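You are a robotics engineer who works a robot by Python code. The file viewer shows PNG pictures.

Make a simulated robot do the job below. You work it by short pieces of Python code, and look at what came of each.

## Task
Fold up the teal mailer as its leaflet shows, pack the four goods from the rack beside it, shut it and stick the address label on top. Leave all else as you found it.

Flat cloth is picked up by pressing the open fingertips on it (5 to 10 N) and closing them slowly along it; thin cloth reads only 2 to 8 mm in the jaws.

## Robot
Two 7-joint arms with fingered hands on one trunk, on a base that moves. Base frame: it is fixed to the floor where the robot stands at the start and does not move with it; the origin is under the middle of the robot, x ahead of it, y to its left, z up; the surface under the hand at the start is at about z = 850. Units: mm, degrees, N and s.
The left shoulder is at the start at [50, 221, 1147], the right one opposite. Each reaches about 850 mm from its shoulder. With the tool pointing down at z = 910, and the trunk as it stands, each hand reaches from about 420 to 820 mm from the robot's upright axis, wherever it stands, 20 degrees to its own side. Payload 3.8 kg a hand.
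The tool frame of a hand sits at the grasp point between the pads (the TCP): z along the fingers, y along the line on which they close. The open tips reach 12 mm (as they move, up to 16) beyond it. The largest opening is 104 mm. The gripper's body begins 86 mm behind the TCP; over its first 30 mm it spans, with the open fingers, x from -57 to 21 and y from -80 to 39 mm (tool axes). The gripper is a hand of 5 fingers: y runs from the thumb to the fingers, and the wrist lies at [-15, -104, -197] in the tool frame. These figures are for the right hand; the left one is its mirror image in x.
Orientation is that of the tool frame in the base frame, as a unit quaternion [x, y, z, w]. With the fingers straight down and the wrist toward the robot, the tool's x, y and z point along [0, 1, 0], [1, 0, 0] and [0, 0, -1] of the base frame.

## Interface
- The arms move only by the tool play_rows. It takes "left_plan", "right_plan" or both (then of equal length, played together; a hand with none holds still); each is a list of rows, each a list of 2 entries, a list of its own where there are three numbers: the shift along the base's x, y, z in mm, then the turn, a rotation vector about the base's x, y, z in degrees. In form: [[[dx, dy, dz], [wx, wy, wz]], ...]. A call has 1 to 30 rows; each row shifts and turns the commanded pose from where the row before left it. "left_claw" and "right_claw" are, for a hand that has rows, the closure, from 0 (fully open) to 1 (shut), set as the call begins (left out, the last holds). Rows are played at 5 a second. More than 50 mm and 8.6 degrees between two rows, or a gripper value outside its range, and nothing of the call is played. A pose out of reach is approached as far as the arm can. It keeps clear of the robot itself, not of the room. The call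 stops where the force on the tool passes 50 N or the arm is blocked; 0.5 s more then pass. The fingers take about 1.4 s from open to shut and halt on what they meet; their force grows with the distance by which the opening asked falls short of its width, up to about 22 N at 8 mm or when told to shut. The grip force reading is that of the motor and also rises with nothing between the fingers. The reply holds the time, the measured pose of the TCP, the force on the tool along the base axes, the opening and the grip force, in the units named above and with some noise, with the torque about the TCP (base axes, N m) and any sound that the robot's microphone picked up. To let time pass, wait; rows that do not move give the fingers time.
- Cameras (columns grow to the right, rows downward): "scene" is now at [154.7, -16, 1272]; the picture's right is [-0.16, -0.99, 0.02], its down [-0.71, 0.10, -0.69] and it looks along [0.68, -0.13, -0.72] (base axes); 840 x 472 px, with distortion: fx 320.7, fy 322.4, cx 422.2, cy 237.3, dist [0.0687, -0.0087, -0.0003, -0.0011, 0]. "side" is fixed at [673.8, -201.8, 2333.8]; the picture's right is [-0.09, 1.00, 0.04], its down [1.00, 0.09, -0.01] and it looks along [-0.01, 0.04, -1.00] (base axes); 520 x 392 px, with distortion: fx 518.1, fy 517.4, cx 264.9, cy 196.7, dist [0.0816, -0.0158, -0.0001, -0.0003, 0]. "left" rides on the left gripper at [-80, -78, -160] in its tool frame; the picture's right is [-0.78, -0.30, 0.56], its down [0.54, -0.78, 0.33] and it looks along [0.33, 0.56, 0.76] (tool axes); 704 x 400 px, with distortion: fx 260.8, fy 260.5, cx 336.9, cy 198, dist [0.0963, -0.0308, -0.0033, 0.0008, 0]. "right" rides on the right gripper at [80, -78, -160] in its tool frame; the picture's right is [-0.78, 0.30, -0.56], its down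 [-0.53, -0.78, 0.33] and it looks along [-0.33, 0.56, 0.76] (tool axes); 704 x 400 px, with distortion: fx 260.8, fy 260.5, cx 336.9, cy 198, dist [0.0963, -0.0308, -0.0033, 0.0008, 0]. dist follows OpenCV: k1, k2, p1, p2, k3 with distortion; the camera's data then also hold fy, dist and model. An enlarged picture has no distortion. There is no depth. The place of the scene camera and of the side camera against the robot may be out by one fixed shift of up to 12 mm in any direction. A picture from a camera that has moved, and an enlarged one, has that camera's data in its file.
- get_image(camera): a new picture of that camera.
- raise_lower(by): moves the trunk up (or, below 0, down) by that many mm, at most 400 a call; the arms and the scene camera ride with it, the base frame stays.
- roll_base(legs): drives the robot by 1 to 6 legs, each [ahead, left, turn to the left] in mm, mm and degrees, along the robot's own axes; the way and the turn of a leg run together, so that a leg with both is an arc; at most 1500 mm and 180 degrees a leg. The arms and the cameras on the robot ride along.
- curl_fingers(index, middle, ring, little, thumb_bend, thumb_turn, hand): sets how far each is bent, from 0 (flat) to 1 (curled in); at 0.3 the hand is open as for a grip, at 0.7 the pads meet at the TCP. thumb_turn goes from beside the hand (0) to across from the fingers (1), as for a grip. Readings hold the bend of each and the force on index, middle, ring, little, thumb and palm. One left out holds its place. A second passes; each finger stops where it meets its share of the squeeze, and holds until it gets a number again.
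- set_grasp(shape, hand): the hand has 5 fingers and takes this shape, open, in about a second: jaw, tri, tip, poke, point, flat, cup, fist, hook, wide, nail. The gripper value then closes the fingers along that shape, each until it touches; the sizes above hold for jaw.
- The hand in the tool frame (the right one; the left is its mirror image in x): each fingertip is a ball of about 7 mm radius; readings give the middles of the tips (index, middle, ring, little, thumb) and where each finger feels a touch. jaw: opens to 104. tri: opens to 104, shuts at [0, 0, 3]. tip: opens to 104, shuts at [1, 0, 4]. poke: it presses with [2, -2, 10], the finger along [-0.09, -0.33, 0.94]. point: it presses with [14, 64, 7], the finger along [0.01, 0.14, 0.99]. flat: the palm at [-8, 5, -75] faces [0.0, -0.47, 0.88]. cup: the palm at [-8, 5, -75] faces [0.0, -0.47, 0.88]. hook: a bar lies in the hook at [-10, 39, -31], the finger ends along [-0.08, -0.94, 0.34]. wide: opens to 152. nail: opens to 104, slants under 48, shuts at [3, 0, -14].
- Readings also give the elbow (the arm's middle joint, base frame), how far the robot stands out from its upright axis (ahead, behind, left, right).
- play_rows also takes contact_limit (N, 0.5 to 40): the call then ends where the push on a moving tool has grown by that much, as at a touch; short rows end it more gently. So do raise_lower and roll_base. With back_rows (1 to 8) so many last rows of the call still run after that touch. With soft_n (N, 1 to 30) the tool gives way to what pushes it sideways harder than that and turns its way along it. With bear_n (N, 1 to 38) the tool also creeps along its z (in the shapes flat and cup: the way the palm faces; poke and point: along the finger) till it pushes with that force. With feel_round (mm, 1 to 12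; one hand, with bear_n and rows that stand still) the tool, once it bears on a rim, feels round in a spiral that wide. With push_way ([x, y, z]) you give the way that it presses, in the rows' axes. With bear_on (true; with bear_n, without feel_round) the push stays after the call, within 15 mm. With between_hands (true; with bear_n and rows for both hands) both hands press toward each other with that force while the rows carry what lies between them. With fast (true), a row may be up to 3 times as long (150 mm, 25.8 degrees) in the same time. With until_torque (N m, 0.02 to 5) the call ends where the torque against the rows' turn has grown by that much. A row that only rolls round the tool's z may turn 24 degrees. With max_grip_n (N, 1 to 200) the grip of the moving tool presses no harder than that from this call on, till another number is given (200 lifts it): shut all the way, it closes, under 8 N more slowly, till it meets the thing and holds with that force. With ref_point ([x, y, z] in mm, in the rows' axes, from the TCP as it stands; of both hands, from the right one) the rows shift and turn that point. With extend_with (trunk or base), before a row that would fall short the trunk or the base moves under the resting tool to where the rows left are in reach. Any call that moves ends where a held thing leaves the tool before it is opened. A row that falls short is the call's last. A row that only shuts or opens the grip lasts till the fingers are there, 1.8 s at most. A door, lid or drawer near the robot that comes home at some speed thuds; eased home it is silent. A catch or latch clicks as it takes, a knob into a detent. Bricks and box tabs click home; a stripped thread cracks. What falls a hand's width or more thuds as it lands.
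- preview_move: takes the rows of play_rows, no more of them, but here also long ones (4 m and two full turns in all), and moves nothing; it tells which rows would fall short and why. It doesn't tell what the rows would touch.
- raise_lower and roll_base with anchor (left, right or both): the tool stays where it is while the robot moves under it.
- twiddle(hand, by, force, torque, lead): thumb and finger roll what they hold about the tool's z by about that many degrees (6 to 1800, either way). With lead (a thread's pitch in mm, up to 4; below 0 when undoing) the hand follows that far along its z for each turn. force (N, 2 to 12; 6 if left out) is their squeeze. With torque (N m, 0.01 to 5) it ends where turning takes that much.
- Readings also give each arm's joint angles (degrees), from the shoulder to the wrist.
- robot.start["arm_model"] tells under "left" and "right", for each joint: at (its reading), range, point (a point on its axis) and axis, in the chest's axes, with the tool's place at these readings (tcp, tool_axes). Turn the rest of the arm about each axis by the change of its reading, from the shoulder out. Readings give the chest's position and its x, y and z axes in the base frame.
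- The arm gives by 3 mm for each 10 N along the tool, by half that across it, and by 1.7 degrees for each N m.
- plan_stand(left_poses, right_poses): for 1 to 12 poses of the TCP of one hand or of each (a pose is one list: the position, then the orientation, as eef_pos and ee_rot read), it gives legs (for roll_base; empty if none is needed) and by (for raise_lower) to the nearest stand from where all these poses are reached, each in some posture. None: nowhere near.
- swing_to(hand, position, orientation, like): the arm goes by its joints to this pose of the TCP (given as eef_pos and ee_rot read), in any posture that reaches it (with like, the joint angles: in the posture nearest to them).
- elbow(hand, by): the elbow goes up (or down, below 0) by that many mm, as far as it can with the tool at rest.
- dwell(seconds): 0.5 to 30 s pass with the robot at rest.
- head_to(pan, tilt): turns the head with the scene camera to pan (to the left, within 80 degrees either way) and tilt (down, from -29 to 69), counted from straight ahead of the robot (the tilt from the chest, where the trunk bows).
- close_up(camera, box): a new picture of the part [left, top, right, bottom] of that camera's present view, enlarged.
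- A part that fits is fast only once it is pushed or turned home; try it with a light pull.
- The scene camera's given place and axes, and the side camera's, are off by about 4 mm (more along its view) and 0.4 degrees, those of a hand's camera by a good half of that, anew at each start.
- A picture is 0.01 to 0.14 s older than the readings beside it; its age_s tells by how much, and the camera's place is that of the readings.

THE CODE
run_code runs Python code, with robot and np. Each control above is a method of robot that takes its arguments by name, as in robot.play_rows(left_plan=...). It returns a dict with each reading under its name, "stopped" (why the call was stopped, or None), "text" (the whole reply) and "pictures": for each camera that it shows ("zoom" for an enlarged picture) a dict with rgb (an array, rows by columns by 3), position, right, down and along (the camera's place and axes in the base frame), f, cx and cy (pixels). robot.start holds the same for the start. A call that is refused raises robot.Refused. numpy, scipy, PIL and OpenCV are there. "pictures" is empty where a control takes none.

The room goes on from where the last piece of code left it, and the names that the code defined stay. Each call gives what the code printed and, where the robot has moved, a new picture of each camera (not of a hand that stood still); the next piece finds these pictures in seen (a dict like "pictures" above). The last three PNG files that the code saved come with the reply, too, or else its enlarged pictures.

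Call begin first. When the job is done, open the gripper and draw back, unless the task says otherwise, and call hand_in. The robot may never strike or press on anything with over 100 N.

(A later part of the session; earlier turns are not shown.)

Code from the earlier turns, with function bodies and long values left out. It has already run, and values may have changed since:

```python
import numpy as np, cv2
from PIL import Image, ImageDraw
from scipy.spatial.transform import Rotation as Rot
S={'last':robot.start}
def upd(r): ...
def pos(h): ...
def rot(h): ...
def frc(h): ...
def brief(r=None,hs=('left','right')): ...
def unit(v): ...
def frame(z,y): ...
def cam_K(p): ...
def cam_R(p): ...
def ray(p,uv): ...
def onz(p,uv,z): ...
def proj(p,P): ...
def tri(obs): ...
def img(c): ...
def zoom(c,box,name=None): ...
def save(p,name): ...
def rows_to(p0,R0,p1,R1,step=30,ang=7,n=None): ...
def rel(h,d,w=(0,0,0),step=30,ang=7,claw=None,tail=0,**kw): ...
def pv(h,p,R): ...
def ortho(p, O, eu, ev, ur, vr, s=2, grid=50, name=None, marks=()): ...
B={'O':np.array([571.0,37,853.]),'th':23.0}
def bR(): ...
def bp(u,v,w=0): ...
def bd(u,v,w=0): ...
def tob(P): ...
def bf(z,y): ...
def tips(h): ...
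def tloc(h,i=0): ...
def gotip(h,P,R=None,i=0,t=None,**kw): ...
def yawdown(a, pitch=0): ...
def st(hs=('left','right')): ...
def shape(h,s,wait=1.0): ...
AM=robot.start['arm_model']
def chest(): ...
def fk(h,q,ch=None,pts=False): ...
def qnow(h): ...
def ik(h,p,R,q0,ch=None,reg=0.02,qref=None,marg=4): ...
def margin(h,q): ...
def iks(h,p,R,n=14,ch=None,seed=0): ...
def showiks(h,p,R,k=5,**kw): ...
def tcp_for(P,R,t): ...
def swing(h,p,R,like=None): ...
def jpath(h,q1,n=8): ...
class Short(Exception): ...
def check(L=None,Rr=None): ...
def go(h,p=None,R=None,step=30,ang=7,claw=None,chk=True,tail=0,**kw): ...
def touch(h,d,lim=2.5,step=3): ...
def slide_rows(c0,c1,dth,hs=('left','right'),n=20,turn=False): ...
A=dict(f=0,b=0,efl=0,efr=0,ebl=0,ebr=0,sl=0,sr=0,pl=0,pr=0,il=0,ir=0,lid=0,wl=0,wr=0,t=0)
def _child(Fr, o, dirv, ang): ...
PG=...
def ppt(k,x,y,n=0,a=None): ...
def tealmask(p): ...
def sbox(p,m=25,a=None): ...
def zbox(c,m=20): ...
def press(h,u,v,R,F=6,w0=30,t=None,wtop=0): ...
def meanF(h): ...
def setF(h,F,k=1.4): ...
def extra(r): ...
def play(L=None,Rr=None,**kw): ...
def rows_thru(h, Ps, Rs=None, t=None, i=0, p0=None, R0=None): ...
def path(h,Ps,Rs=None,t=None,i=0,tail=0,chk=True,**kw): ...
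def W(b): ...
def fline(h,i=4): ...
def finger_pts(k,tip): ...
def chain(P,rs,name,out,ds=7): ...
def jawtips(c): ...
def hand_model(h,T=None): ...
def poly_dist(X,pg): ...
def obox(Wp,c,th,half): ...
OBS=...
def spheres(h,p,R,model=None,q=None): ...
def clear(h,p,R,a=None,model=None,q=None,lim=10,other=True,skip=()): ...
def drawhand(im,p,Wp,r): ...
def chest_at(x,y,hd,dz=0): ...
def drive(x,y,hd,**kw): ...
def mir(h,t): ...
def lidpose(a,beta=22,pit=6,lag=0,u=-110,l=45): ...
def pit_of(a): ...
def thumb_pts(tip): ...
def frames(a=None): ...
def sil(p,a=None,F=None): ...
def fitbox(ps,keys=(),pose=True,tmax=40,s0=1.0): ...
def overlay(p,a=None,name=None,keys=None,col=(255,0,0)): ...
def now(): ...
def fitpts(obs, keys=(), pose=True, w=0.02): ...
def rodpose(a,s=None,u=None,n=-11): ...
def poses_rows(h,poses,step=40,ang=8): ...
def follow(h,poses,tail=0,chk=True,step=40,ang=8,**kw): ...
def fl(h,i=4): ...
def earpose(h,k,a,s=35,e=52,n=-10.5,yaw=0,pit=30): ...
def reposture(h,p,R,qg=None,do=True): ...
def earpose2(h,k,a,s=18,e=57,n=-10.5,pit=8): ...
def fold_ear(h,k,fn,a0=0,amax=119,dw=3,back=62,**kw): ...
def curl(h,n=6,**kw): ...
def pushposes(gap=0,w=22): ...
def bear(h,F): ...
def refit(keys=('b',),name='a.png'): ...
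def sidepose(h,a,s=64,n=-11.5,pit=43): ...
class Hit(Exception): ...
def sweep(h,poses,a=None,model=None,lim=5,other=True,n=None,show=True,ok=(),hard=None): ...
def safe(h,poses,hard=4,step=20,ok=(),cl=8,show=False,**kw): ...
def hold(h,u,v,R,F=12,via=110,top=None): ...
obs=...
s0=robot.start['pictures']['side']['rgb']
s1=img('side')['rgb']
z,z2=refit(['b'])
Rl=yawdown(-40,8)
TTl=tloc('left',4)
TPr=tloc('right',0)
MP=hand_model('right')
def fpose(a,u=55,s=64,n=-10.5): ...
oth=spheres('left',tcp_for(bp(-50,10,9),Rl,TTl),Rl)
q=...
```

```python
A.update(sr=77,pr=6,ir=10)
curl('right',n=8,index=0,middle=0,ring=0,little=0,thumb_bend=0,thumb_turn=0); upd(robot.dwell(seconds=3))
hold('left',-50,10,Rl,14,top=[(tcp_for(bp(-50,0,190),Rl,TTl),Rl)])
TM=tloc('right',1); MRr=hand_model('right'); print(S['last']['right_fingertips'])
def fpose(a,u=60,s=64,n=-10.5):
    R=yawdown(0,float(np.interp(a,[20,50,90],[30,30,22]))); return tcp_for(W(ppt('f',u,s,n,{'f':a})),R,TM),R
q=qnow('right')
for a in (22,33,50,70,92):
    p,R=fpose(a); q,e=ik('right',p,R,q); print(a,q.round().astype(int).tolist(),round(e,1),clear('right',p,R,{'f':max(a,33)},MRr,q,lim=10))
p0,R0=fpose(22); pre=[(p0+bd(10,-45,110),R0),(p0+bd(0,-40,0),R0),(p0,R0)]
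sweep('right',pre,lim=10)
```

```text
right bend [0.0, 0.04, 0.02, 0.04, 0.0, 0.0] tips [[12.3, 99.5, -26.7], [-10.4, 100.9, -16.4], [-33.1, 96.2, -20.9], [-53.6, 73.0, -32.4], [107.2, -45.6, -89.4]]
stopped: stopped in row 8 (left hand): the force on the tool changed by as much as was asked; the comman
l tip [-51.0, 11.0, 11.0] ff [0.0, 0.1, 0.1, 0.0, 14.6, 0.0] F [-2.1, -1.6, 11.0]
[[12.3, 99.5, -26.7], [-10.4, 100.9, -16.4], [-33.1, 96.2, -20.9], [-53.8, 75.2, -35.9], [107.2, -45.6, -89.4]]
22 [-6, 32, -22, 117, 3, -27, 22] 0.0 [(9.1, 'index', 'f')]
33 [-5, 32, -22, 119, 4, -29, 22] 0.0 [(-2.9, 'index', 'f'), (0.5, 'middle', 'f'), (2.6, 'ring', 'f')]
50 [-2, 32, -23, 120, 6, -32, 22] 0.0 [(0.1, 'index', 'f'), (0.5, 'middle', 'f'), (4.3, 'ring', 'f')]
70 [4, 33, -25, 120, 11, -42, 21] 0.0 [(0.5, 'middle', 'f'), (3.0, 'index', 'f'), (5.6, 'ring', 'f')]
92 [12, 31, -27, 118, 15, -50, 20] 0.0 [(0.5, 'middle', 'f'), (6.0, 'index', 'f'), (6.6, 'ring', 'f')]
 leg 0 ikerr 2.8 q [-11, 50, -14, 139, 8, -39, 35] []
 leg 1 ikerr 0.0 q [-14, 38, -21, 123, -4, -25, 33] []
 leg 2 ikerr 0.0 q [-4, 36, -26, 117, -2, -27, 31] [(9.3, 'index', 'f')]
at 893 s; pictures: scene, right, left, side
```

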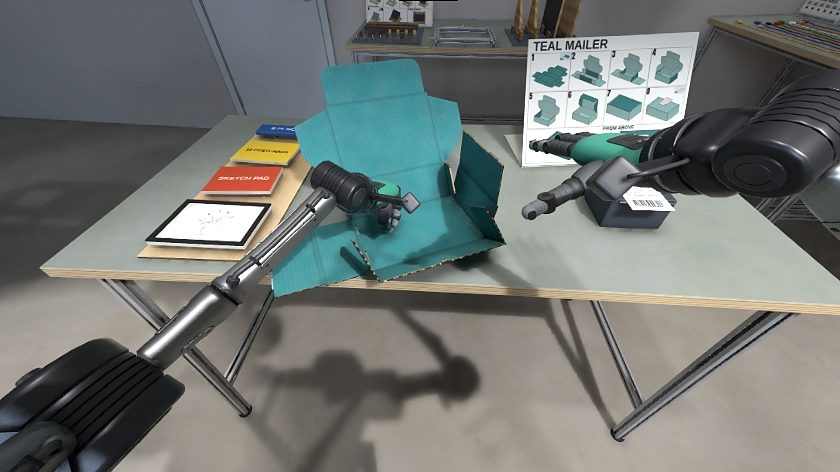

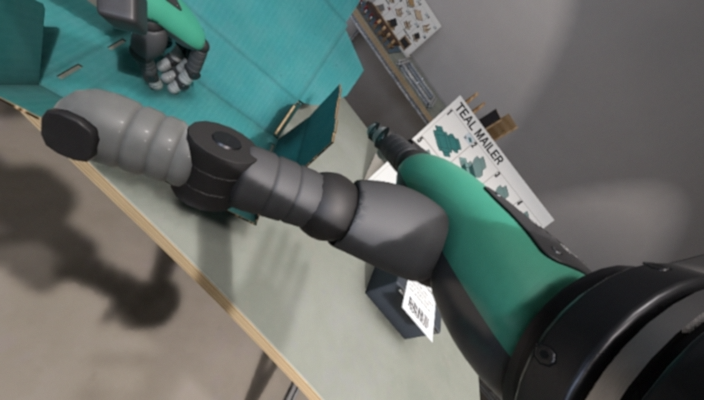

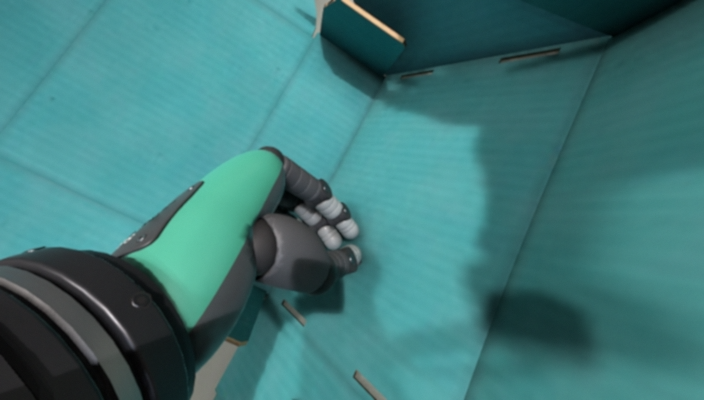

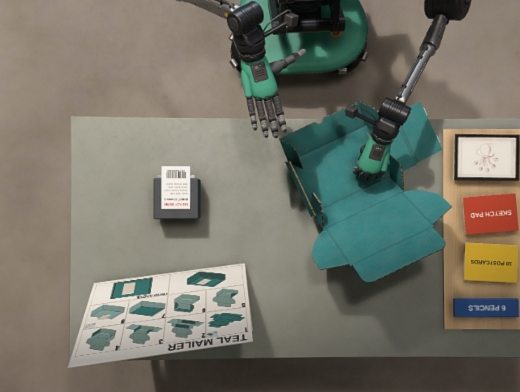

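```python
pre=[(p0+bd(25,-30,70),R0),(p0+bd(0,-35,3),R0),(p0,R0)]
safe('right',pre,hard=4,step=12); st(['right'])
for a0,a1 in ((22,45),(45,65),(65,80),(80,87),(87,91),(91,94)):
    r=follow('right',[fpose(a) for a in np.linspace(a0,a1,8)[1:]],tail=3); print(a1,fl('right',1),'|',fl('left'))
    if r['stopped'] or np.linalg.norm(meanF('right'))>5.5: break
A['f']=90
z,z2=refit(['b'])
for k in range(5):
    upd(robot.dwell(seconds=25)); print(fl('right',1))
```

```text
right idx [  38.4 -150.8   22.8] thumb [ -56.2 -308.     4.5] F(uvw) [-0.3  0.5  0. ] ff [0.0, 0.0, 0.0, 0.1, 0.0, 0.0] w 169.6 elb [ -14. -408.  943.] q [-4, 35, -25, 117, -1, -27, 29]
  >> left_still pressing with: 14 / left_touch: [-, -, -, -, [-3.3, -14.3, 12.4]] / stops so far: 1, the hardest at 53 N
45 r tip [58.0, -132.0, 37.0] ff [0.0, 0.0, 0.1, 0.1, 0.0, 0.0] F [0.4, -0.2, -0.0] | l tip [-49.0, 11.0, 10.0] ff [0.0, 0.0, 0.0, 0.0, 14.2, 0.0] F [-1.7, -1.0, 14.5]
65 r tip [62.0, -117.0, 53.0] ff [0.0, 1.6, 0.0, 0.1, 0.0, 0.0] F [-0.3, -1.0, -0.8] | l tip [-50.0, 11.0, 10.0] ff [0.1, 0.0, 0.0, 0.1, 13.7, 0.0] F [-1.2, -0.9, 13.4]
80 r tip [59.0, -102.0, 62.0] ff [0.0, 2.3, 0.0, 0.0, 0.0, 0.0] F [-0.4, -1.7, -1.1] | l tip [-50.0, 11.0, 10.0] ff [0.1, 0.1, 0.0, 0.1, 14.6, 0.0] F [-1.9, -0.4, 14.7]
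87 r tip [62.0, -92.0, 67.0] ff [0.0, 3.2, 0.0, 0.0, 0.0, 0.1] F [1.2, -2.0, -0.7] | l tip [-50.0, 11.0, 10.0] ff [0.0, 0.0, 0.1, 0.1, 14.7, 0.0] F [-1.8, -0.3, 15.1]
91 r tip [61.0, -90.0, 67.0] ff [0.1, 3.3, 0.0, 0.0, 0.0, 0.1] F [-0.1, -1.8, -0.3] | l tip [-50.0, 11.0, 9.0] ff [0.1, 0.1, 0.1, 0.0, 15.6, 0.1] F [-1.7, 0.6, 14.6]
94 r tip [60.0, -84.0, 68.0] ff [0.0, 4.6, 0.1, 0.0, 0.0, 0.1] F [0.7, -3.0, -0.3] | l tip [-52.0, 10.0, 9.0] ff [0.1, 0.0, 0.0, 0.1, 14.2, 0.1] F [-0.6, 1.4, 13.2]
fit [558.3  69.7 853. ] 31.0 {'b': 54.2} 15116 1s
r tip [59.0, -86.0, 67.0] ff [0.1, 4.3, 0.0, 0.0, 0.1, 0.1] F [0.5, -3.2, -0.4]
r tip [59.0, -87.0, 68.0] ff [0.1, 4.2, 0.1, 0.0, 0.0, 0.1] F [0.5, -3.0, -0.4]
r tip [58.0, -86.0, 68.0] ff [0.0, 3.3, 0.0, 0.0, 0.1, 0.0] F [0.5, -2.7, -0.5]
r tip [58.0, -86.0, 68.0] ff [0.0, 3.8, 0.0, 0.0, 0.0, 0.1] F [0.3, -2.5, -0.5]
r tip [58.0, -86.0, 68.0] ff [0.0, 3.8, 0.0, 0.0, 0.0, 0.0] F [0.3, -2.5, -0.5]
at 1045 s; pictures: scene, right, side, a.png
```

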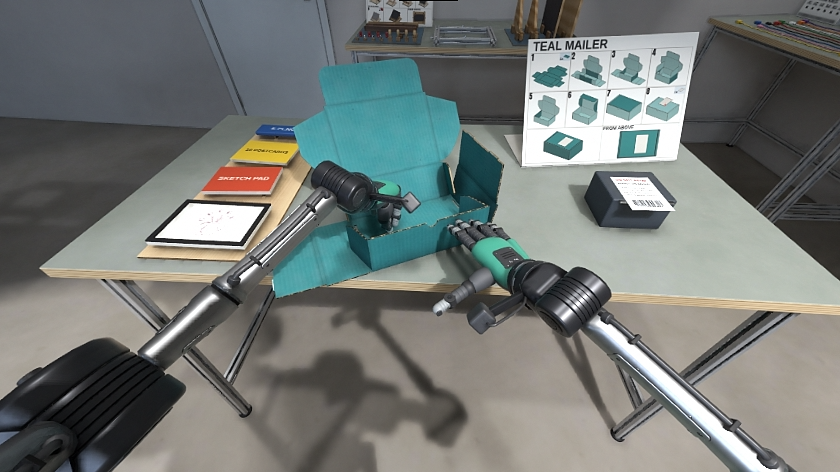

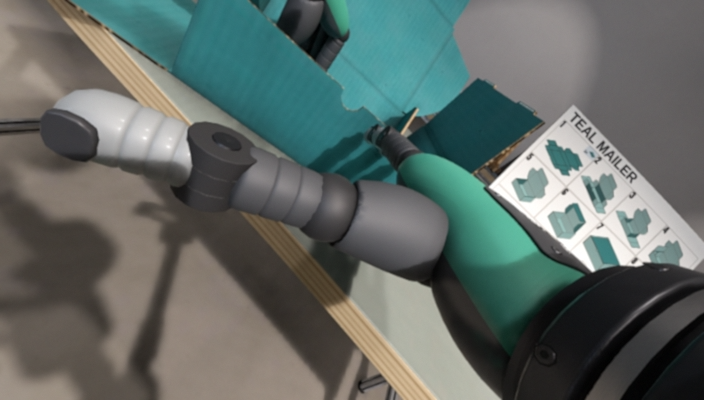

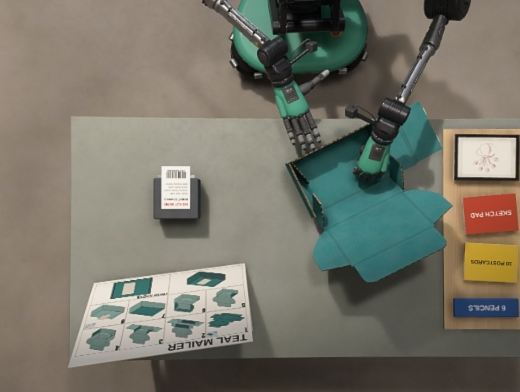

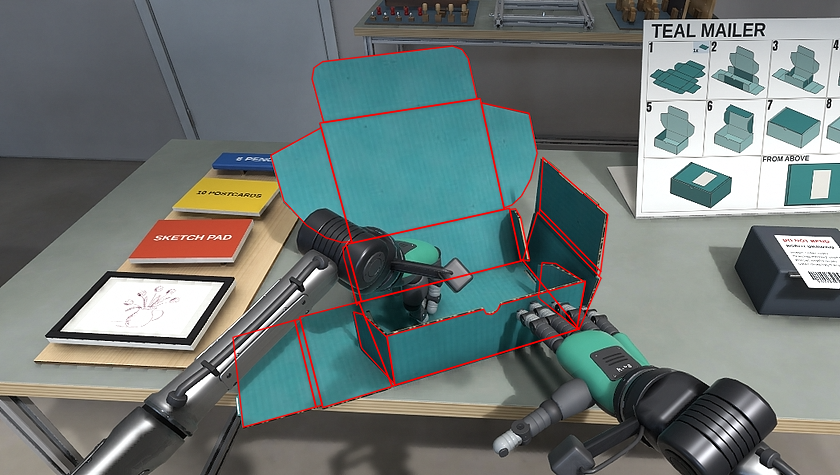

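```python
for a0 in (92,86,80,74,68,62):
    r=follow('right',[fpose(a) for a in np.linspace(a0,a0-6,5)[1:]],tail=3); print(a0-6,fl('right',1))
A['f']=72
z=zoom('scene',[300,170,530,300]); z2=zoom('side',[265,90,460,290])
fitbox([z,z2],['f'],pose=False); overlay(z,name='a.png'); overlay(z2,name='b.png');
```

```text
86 r tip [60.0, -93.0, 70.0] ff [0.0, 1.6, 0.0, 0.0, 0.0, 0.1] F [0.4, -1.5, -0.3]
80 r tip [59.0, -99.0, 63.0] ff [0.0, 1.4, 0.1, 0.1, 0.0, 0.1] F [0.2, -1.0, -0.4]
74 r tip [61.0, -106.0, 70.0] ff [0.0, 1.0, 0.1, 0.0, 0.1, 0.0] F [0.2, -0.7, -0.2]
68 r tip [59.0, -112.0, 58.0] ff [0.0, 0.2, 0.1, 0.0, 0.0, 0.1] F [0.2, -0.3, -0.2]
62 r tip [60.0, -118.0, 58.0] ff [0.0, 0.0, 0.0, 0.0, 0.0, 0.1] F [0.1, 0.4, -0.1]
56 r tip [61.0, -124.0, 52.0] ff [0.0, 0.1, 0.0, 0.0, 0.0, 0.0] F [0.2, -0.1, -0.0]
fit [558.3  69.7 853. ] 31.0 {'f': 63.5} 25520 0s
at 1055 s; pictures: scene, right, side, a.png, b.png
```

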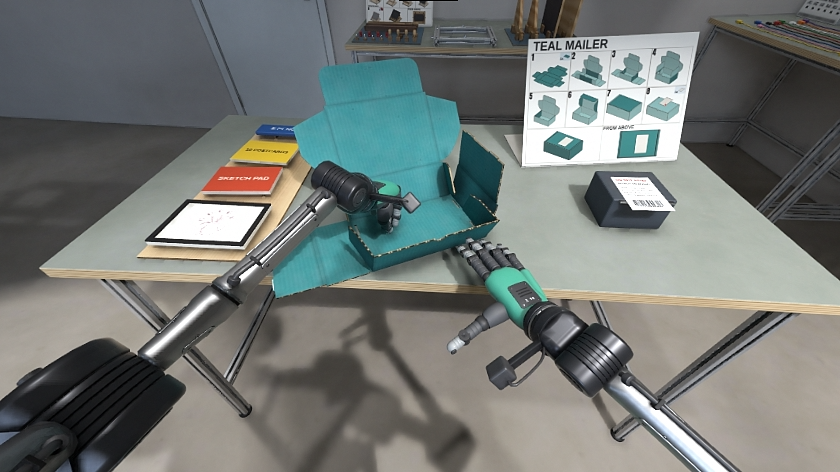

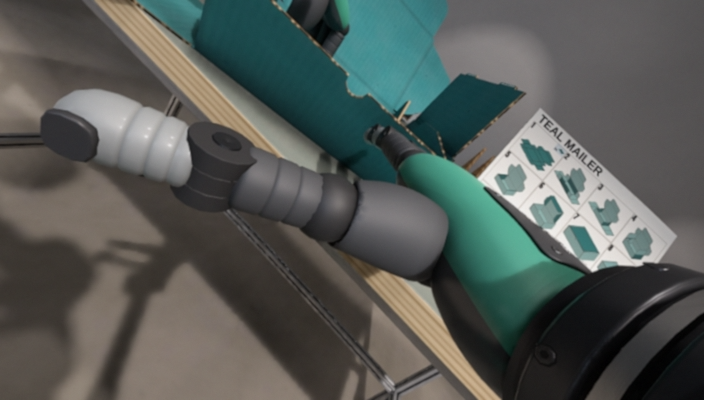

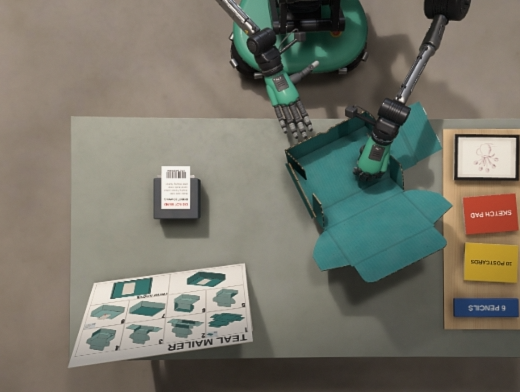

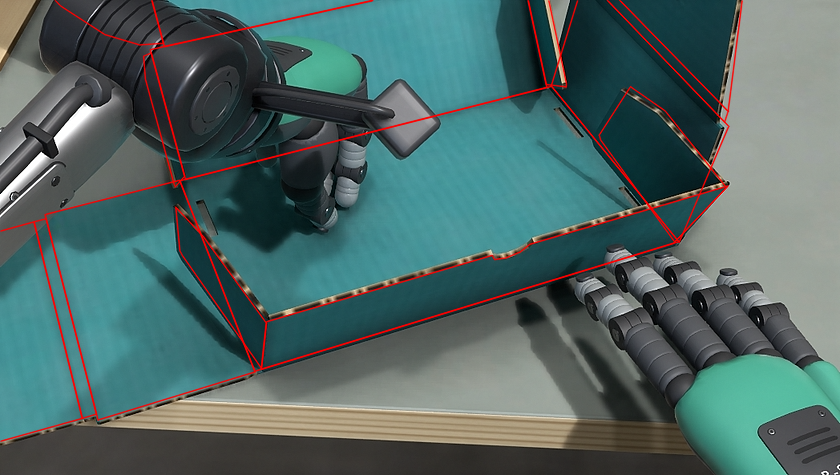

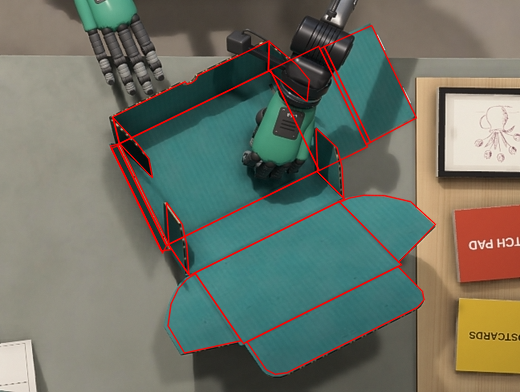

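```python
lib=r'''
def orient(h,yaw,pit,rl=0):
    sg=1 if h=='right' else -1; R=yawdown(sg*yaw,pit); a=np.radians(sg*yaw)
    return Rot.from_rotvec(bd(-np.sin(a),np.cos(a),0)*(-sg*rl),degrees=True)*R
def shoulder(h):
    c,C=chest(); return c+C@np.array(AM[h]['point'][1])
def mindist(Wp,r,F,other=None):
    X=tob(Wp); d=np.full(len(X),1e3)
    for k,pg in PG.items():
        O,e1,e2,nn=F[k]; Y=X-O; dn=np.maximum(np.abs(Y@nn+1.5)-1.5,0); m=dn-r<25
        if m.any(): d[m]=np.minimum(d[m],np.hypot(poly_dist(np.c_[Y[m]@e1,Y[m]@e2],pg),dn[m])-r[m])
    for k,(c,th,hf) in OBS.items(): d=np.minimum(d,obox(Wp,c,th,hf)-r)
    if other is not None: d=np.minimum(d,(np.linalg.norm(Wp[:,None]-other[0][None,::2],axis=2)-other[1][None,::2]).min(1)-r-10)
    return d
def plan_push(h,keys,fi=0,yaws=(0,20,40,60,80),pits=(0,15,30),rolls=(0,),want=8,free=16,model=None,smooth=0.12,same=()):
    # keys: list of (box point for the tip, angles); returns poses. Spheres within `free` mm of the tip are not counted.
    M=model or hand_model(h); t=tloc(h,fi); far=np.linalg.norm(M[0]-t,axis=1)>free
    for j in same: far&=np.linalg.norm(M[0]-tloc(h,j),axis=1)>free
    o='left' if h=='right' else 'right'; oth=spheres(o,pos(o),rot(o),None,qnow(o)); sh=shoulder(h)
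    G=[(y,p,r) for y in yaws for p in pits for r in rolls]; Rs=[orient(h,*g) for g in G]; Ga=np.array(G,float)
    C=np.zeros((len(keys),len(G))); D=C.copy()
    for i,(P,a) in enumerate(keys):
        F=frames(a)
        for j,R in enumerate(Rs):
            p=W(P)-R.apply(t); wr=p+R.apply(mir(h,[-15,-104,-197])); L=np.linalg.norm(wr-sh)
            d=mindist(p+R.apply(M[0][far]),M[1][far],F,oth); D[i,j]=d.min()
            C[i,j]=max(0,want-d.min())**2*.5+max(0,L-540)+max(0,290-L)
    T=np.abs(Ga[:,None]-Ga[None]).sum(2); T=smooth*T+0.004*T**2
    acc=C[0].copy(); bk=[]
    for i in range(1,len(keys)):
        m=acc[:,None]+T; bk.append(m.argmin(0)); acc=m.min(0)+C[i]
    j=acc.argmin(); js=[j]
    for b in bk[::-1]: j=b[j]; js.append(j)
    js=js[::-1]; q=qnow(h); out=[]
    for i,j in enumerate(js):
        p=W(keys[i][0])-Rs[j].apply(t); q,e=ik(h,p,Rs[j],q); out.append('%s c%.0f e%.0f m%.0f'%(G[j],D[i,j],e,margin(h,q).min()))
    print(' | '.join(out)); return Ga[js]
class Arc:
    def __init__(s,h,k,x,y,n,angs,key=None,fi=0,rest=None,**kw):
        s.h,s.k,s.x,s.y,s.n,s.fi=h,k,x,y,n,fi; s.key=key or k; s.angs=np.array(angs,float); s.t=tloc(h,fi)
        a0=A[s.key] if rest is None else rest; up=s.angs[-1]>s.angs[0]
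        s.G=plan_push(h,[(s.pt(a),{s.key:(max(a,a0) if up else min(a,a0))}) for a in s.angs],fi,**kw)
    def pt(s,a):
        f=lambda v: v(a) if callable(v) else v
        return ppt(s.k,f(s.x),f(s.y),f(s.n),{s.key:a})
    def pose(s,a):
        o=np.argsort(s.angs); R=orient(s.h,*[np.interp(a,s.angs[o],s.G[o,i]) for i in range(3)])
        return W(s.pt(a))-R.apply(s.t),R
    def run(s,a0,a1,parts=3,da=3,fmax=5,hmin=6):
        o='left' if s.h=='right' else 'right'
        for aa in np.array_split(np.linspace(a0,a1,int(abs(a1-a0)/da)+2)[1:],parts):
            r=follow(s.h,[s.pose(a) for a in aa],tail=3,contact_limit=fmax+2); hf=meanF(o)[2]
            print(' ',round(aa[-1]),fl(s.h,s.fi),'hold %.1f'%hf)
            if r['stopped'] or np.linalg.norm(meanF(s.h))>fmax or hf<hmin: raise Hit('halt')
def approach(h,p0,R0,back=(0,0,1),d=60,hard=3,via=None,ok=()):
    pre=(via or [])+[(p0+bd(*unit(back))*d,R0),(p0,R0)]
    safe(h,pre,hard=hard,step=10,ok=ok)
'''
open('lib23.py','w').write(lib); exec(lib)
A.update(f=65,sr=79,pr=5,ir=9,efr=100)
safe('right',[(pos('right')+bd(20,-40,0),rot('right')),(pos('right')+bd(60,-30,110),yawdown(0,22))],hard=4)
shape('right','point',4); print(S['last']['right_fingertips'])
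arc=Arc('right','sr',-66,105,9,[100,80,60,40,20,0],yaws=(-15,0,15),pits=(10,20,30,40),rolls=(-20,0,20))
```

```text
[[14.1, 62.2, -0.1], [-10.3, -7.1, -56.8], [-24.4, -8.4, -62.6], [-37.1, -10.7, -66.9], [18.3, 30.6, -27.1]]
(-15, 20, 20) c23 e0 m33 | (-15, 20, 20) c4 e0 m34 | (-15, 10, 20) c9 e0 m35 | (-15, 10, 20) c15 e0 m41 | (-15, 10, 20) c18 e0 m47 | (-15, 10, 20) c14 e0 m52
at 1067 s; pictures: scene, right, side
```

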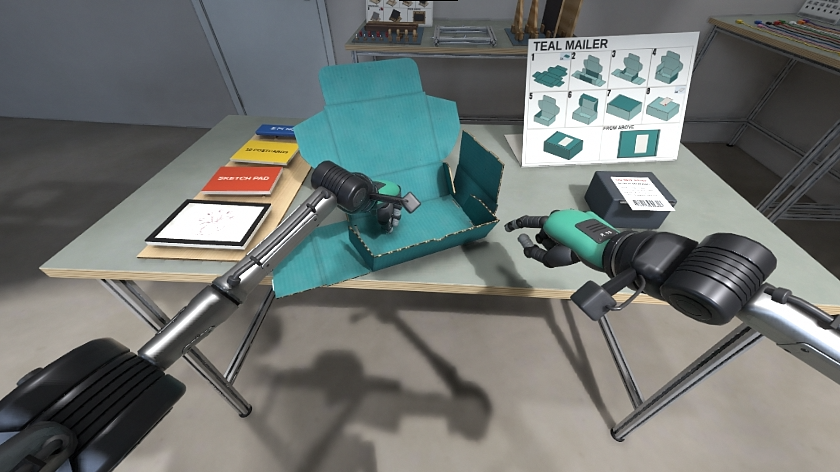

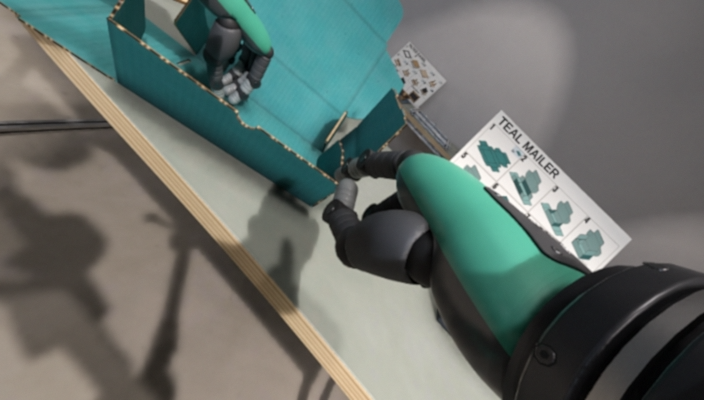

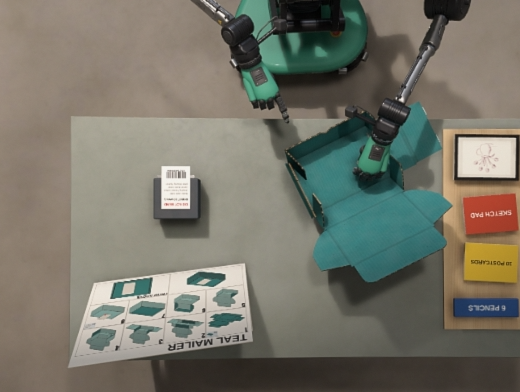

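```python
arc=Arc('right','sr',-64,lambda a:float(np.interp(a,[0,30,60,100],[70,78,108,112])),lambda a:float(np.interp(a,[0,30,60,100],[7.5,8,12,14])),[100,80,60,40,20,0],yaws=(-15,0,15),pits=(10,20,30),rolls=(0,20))
p0,R0=arc.pose(100)
approach('right',p0,R0,back=(0,-1,0.3),d=45)
arc.run(100,3,parts=5)
r=rel('right',[0,0,-10],step=1,contact_limit=3); print(fl('right',0))
upd(robot.dwell(seconds=10))
rel('right',bd(0,-10,35),step=4)
A.update(sr=7,pr=4,ir=5)
z=zoom('scene',[430,150,600,250],'a.png'); save(img('right'),'b.png')
```

```text
(-15, 10, 20) c38 e0 m27 | (-15, 10, 20) c7 e0 m30 | (-15, 10, 20) c11 e0 m35 | (-15, 10, 20) c19 e0 m41 | (-15, 10, 20) c23 e0 m46 | (-15, 10, 20) c13 e0 m49
  79 r tip [137.0, -63.0, 113.0] ff [0.0, 0.0, 0.0, 0.1, 0.1, 0.1] F [0.2, 0.2, -0.1] hold 13.3
  59 r tip [169.0, -64.0, 96.0] ff [0.1, 0.1, 0.1, 0.0, 0.1, 0.0] F [0.1, 0.0, 0.4] hold 14.6
  38 r tip [191.0, -64.0, 61.0] ff [0.4, 0.0, 0.1, 0.0, 0.1, 0.1] F [-0.2, -0.1, 0.2] hold 14.2
  21 r tip [194.0, -65.0, 35.0] ff [0.6, 0.0, 0.1, 0.0, 0.0, 0.0] F [0.1, 0.5, 0.4] hold 14.5
  3 r tip [198.0, -64.0, 11.0] ff [0.3, 0.1, 0.1, 0.0, 0.0, 0.0] F [0.1, 0.1, 0.6] hold 14.7
stopped: stopped in row 9 (right hand): the force on the tool changed by as much as was asked; the comma
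r tip [196.0, -62.0, 5.0] ff [2.2, 0.0, 0.0, 0.0, 0.0, 0.0] F [-0.7, -0.8, 2.6]
at 1099 s; pictures: scene, right, side, a.png, b.png
```

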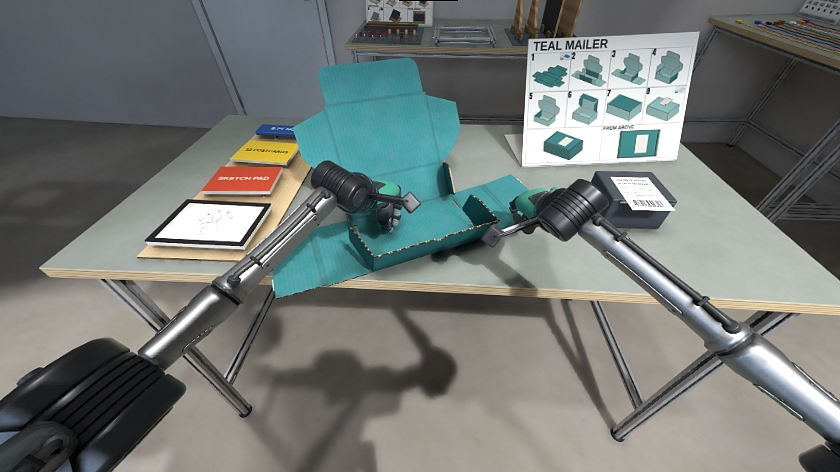

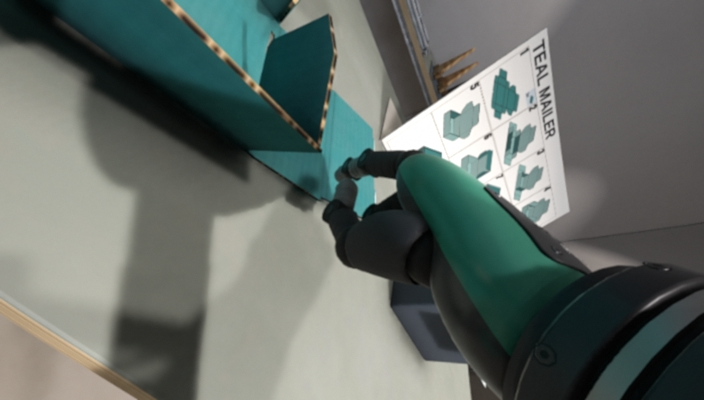

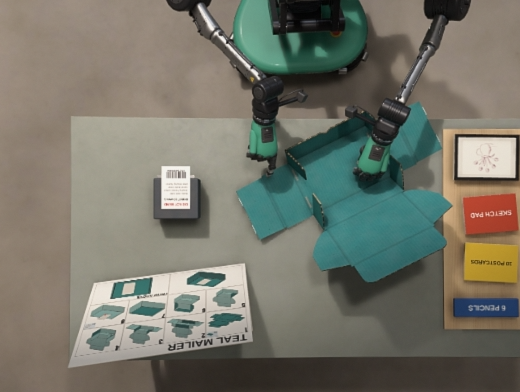

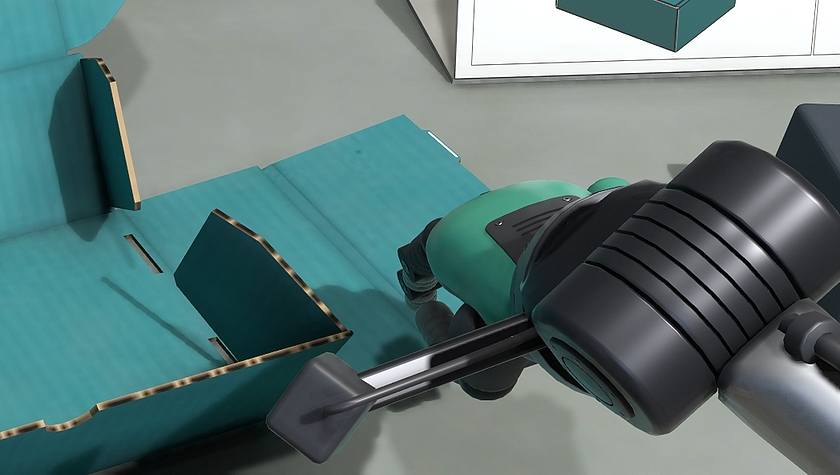

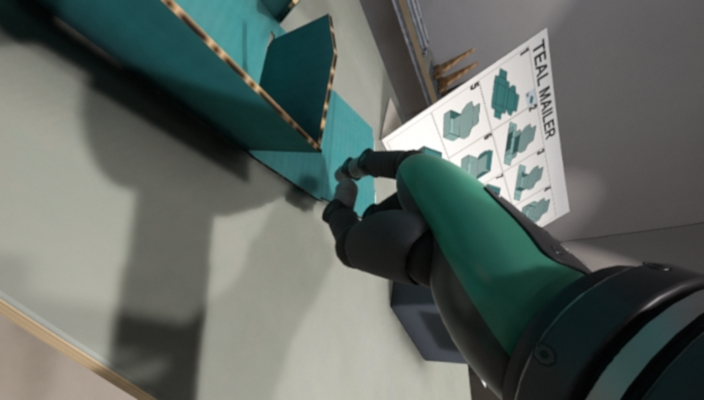

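```python
rel('right',bd(20,-20,60),step=10)
z=zoom('scene',[400,140,580,260]); zr=zoom('right',[200,60,400,220]); z2=zoom('side',[215,130,345,255])
A.update(sr=1,pr=2,ir=2)
fitbox([z,zr,z2],['sr','ir'],pose=False)
overlay(z,name='a.png'); overlay(zr,name='b.png'); overlay(z2,name='c.png');
```

```text
fit [558.3  69.7 853. ] 31.0 {'sr': 4.2, 'ir': 4.1} 56496 0s
at 1101 s; pictures: scene, right, side, a.png, b.png, c.png
```

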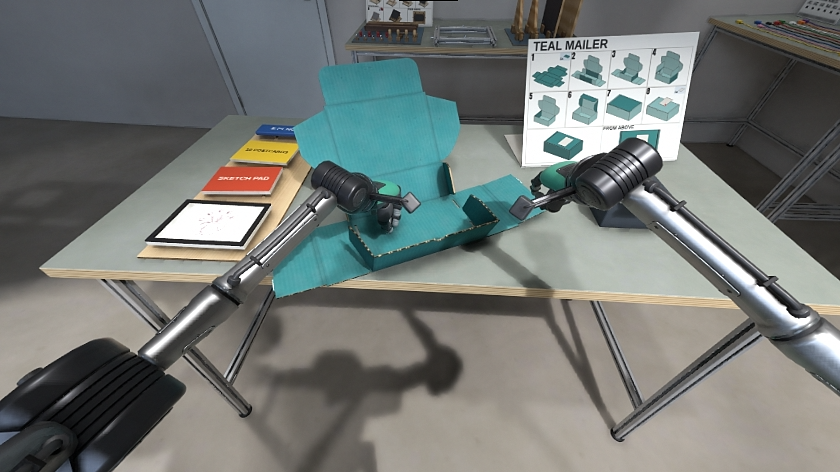

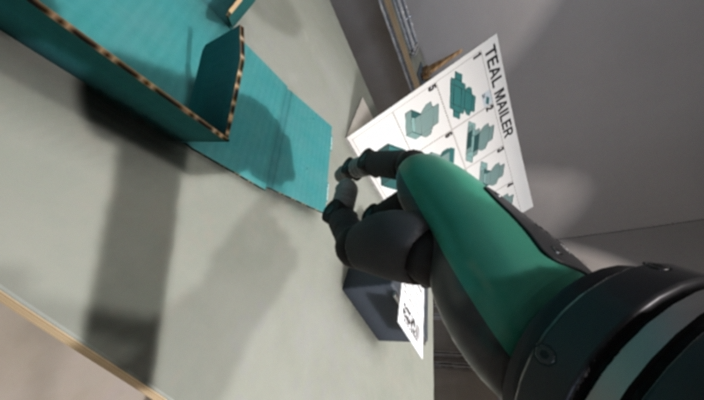

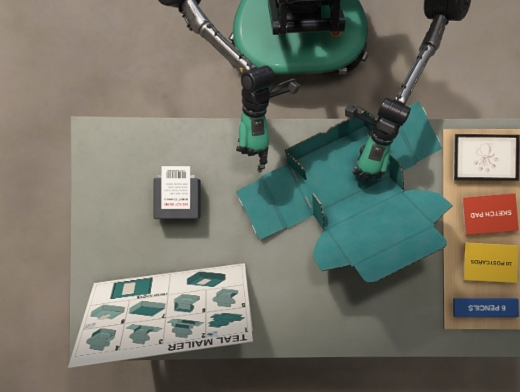

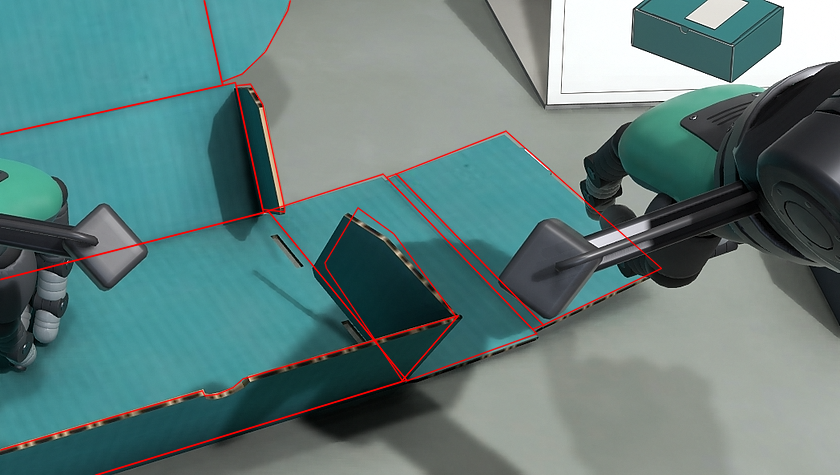

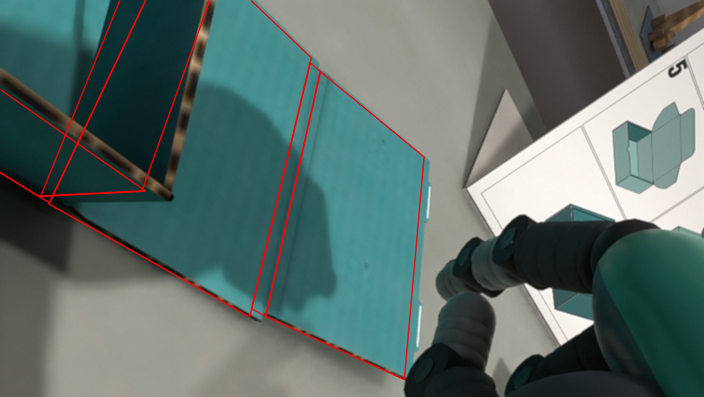

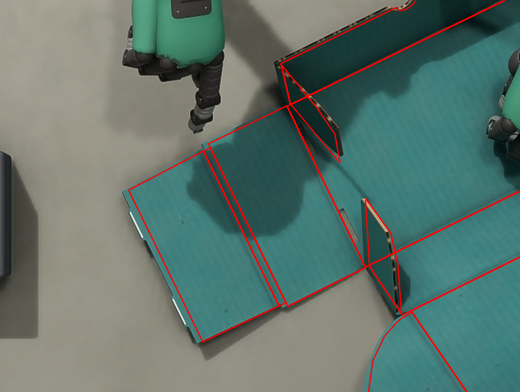

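```python
A.update(sr=2.5,pr=3,ir=5,efr=107,f=64)
af=Arc('right','efr',52,60,8,[125,105,80,55,30,6],yaws=(-20,0,20,40,60),pits=(-15,0,15),rolls=(-15,0,15),want=6)
ab=Arc('right','ebr',35,64,8,[122,104,80,55,30,6],yaws=(-40,-20,0,20),pits=(0,15,30),rolls=(-15,0,15),want=6)
```

```text
(0, 0, 15) c7 e0 m33 | (0, 0, 15) c4 e0 m34 | (0, 0, 15) c7 e0 m36 | (0, 0, 15) c7 e0 m38 | (0, 0, 15) c6 e0 m40 | (0, 0, 15) c7 e0 m41
(20, 15, 15) c5 e0 m39 | (20, 15, 15) c0 e0 m41 | (0, 15, 15) c8 e0 m38 | (-20, 15, 0) c13 e0 m32 | (-20, 15, 0) c18 e0 m32 | (-20, 15, 0) c20 e0 m29
at 1101 s; pictures: none, as the robot has not moved
```

```python
import inspect
print(now() if callable(now) else now)
print(B, A)
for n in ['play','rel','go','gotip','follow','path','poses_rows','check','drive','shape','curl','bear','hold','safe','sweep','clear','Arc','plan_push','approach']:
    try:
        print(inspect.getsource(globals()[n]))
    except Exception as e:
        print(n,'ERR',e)
```

```text
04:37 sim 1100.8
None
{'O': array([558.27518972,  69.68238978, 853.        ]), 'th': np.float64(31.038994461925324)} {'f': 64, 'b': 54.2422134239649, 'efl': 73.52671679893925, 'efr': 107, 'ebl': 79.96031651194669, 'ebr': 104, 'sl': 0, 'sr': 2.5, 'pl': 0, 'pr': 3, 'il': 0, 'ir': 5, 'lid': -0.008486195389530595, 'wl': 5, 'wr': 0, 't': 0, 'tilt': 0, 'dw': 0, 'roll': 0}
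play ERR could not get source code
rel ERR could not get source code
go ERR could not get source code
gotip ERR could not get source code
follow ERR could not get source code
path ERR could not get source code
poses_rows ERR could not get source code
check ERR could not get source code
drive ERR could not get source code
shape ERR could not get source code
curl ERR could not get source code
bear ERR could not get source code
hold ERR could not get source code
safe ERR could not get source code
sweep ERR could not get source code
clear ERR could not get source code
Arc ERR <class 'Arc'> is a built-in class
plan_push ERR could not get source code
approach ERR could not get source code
at 1101 s; pictures: none, as the robot has not moved
```

```python
import glob, re
fs=sorted(glob.glob('lib*.py'),key=lambda s:int(re.findall(r'\d+',s)[0]))
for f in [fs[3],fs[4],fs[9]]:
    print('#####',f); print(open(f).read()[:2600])
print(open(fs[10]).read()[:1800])
z=zbox('scene',40); z2=zbox('side',60)
overlay(z,name='a.png'); overlay(z2,name='b.png'); save(img('side')['rgb'],'c.png')
```

```text
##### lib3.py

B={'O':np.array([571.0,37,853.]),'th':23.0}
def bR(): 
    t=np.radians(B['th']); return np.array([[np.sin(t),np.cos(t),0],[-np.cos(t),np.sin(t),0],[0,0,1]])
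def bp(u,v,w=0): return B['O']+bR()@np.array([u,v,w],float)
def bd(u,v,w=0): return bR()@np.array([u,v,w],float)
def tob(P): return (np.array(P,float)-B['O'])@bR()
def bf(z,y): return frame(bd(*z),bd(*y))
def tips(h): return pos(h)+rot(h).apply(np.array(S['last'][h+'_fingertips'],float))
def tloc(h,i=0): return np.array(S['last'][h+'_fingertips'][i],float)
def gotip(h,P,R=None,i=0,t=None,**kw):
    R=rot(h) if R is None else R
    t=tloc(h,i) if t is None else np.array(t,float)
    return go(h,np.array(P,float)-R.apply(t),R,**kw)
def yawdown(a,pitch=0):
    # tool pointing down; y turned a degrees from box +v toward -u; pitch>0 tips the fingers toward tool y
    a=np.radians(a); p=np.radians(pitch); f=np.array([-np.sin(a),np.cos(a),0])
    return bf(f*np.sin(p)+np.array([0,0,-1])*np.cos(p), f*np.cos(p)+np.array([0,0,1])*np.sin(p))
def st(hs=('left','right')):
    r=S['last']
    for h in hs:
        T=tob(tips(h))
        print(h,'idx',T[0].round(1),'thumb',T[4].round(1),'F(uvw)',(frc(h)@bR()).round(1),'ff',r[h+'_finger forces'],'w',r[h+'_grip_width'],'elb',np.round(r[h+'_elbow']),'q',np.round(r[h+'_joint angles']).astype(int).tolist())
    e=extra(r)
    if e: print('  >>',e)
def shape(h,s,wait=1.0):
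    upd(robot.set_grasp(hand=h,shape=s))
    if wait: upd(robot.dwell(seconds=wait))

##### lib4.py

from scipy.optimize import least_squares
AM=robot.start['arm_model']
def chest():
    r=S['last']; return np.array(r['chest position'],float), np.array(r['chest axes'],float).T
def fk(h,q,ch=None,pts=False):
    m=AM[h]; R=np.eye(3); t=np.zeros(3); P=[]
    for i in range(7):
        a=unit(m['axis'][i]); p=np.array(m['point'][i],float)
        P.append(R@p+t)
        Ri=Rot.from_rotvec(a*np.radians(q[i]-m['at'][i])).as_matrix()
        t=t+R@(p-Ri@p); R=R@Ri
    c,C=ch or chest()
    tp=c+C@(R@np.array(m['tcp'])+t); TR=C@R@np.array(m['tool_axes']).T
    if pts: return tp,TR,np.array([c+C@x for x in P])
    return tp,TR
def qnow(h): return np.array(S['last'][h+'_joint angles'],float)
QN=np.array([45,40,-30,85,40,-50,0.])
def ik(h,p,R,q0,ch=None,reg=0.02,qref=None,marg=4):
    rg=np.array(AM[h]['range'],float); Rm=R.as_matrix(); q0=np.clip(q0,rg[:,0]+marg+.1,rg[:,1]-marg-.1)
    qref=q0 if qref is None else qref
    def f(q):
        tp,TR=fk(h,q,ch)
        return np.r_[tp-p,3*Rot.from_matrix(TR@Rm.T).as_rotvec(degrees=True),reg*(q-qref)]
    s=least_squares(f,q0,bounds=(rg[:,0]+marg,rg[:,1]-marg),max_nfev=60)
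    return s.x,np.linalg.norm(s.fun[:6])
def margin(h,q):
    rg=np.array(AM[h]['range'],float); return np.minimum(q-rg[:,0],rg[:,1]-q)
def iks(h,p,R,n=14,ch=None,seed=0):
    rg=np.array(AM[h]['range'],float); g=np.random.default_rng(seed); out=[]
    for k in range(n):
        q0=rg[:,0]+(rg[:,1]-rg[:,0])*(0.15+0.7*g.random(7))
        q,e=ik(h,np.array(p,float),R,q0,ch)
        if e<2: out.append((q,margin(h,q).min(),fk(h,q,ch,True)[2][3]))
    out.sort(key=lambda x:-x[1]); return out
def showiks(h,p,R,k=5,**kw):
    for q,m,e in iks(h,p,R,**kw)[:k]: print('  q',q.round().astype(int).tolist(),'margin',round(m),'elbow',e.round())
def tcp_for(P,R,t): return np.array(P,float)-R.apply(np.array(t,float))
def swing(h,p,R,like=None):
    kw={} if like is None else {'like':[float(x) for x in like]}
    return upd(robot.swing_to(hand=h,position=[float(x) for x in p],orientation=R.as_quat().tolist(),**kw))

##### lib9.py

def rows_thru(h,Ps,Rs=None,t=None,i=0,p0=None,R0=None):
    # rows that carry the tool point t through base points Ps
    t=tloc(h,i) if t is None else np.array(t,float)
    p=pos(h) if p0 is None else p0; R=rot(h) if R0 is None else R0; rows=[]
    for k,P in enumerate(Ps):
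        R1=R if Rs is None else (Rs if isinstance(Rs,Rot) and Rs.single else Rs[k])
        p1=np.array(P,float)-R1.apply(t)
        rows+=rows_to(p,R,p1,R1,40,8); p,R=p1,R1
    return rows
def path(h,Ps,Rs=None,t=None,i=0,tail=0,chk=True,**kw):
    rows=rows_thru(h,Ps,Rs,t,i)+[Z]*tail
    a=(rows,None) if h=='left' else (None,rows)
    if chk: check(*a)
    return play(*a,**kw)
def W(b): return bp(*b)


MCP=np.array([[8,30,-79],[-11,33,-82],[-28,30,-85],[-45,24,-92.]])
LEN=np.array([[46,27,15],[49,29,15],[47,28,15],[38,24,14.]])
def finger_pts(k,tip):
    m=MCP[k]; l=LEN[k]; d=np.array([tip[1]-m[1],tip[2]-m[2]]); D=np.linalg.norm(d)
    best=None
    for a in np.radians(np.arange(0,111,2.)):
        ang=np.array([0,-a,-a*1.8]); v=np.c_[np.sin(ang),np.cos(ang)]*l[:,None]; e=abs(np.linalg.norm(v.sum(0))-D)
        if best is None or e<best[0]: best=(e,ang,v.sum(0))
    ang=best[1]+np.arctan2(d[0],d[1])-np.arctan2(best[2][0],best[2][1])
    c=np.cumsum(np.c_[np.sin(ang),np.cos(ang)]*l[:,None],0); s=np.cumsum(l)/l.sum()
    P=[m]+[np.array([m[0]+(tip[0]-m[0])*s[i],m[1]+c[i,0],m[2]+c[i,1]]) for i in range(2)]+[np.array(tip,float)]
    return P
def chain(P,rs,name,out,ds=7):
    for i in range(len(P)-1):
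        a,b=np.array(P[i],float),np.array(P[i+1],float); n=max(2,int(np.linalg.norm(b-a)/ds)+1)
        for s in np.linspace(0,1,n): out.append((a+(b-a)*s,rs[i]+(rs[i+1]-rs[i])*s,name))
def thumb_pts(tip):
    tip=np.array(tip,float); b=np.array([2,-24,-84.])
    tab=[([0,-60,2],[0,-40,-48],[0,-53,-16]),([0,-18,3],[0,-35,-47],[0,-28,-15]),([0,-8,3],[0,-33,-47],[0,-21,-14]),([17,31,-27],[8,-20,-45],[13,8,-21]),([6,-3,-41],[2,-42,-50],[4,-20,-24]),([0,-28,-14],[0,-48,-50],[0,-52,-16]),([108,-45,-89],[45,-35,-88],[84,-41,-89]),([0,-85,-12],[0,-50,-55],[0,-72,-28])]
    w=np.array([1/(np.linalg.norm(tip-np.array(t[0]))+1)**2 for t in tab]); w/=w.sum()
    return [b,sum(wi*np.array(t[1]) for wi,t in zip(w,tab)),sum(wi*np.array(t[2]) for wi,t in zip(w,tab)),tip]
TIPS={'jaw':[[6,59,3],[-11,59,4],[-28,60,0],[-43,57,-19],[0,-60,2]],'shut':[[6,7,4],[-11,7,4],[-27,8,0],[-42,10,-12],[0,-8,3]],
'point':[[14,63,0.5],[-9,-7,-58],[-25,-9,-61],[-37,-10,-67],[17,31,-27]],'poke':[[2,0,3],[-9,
at 1101 s; pictures: a.png, b.png, c.png
```

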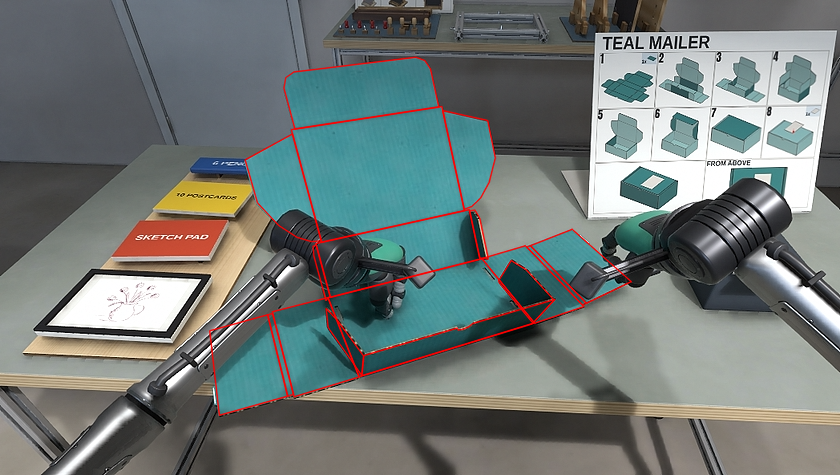

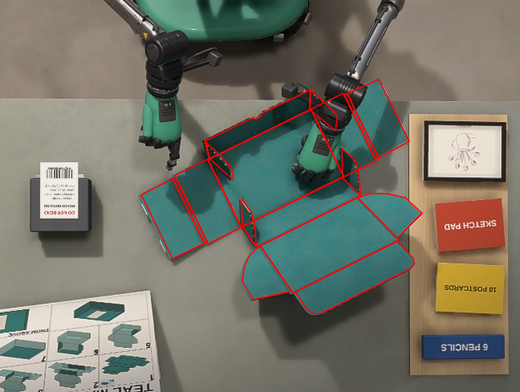

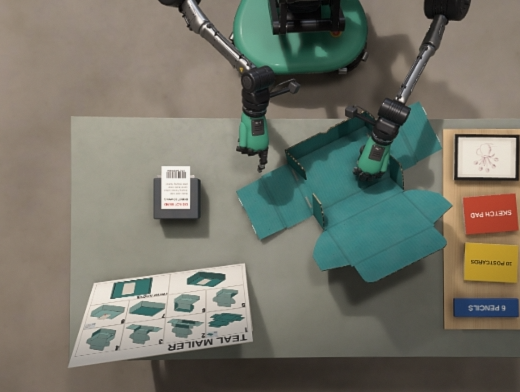

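```python
print(fl('left'),fl('right',0))
print(af.G.tolist(),af.angs)
p0,R0=af.pose(125)
approach('right',p0,R0,back=(0,0,1),d=70,hard=2)
print(fl('right',0))
z=zbox('scene',40); overlay(z,name='a.png')
```

```text
l tip [-51.0, 12.0, 9.0] ff [0.1, 0.0, 0.1, 0.0, 13.5, 0.1] F [-0.3, 0.9, 12.9] r tip [217.0, -93.0, 100.0] ff [0.0, 0.1, 0.0, 0.0, 0.0, 0.0] F [0.4, 0.5, 0.1]
[[0.0, 0.0, 15.0], [0.0, 0.0, 15.0], [0.0, 0.0, 15.0], [0.0, 0.0, 15.0], [0.0, 0.0, 15.0], [0.0, 0.0, 15.0]] [125. 105.  80.  55.  30.   6.]
r tip [81.0, -64.0, 66.0] ff [0.0, 0.1, 0.1, 0.0, 0.0, 0.1] F [-0.2, 0.0, 0.9]
at 1109 s; pictures: scene, right, side, a.png
```

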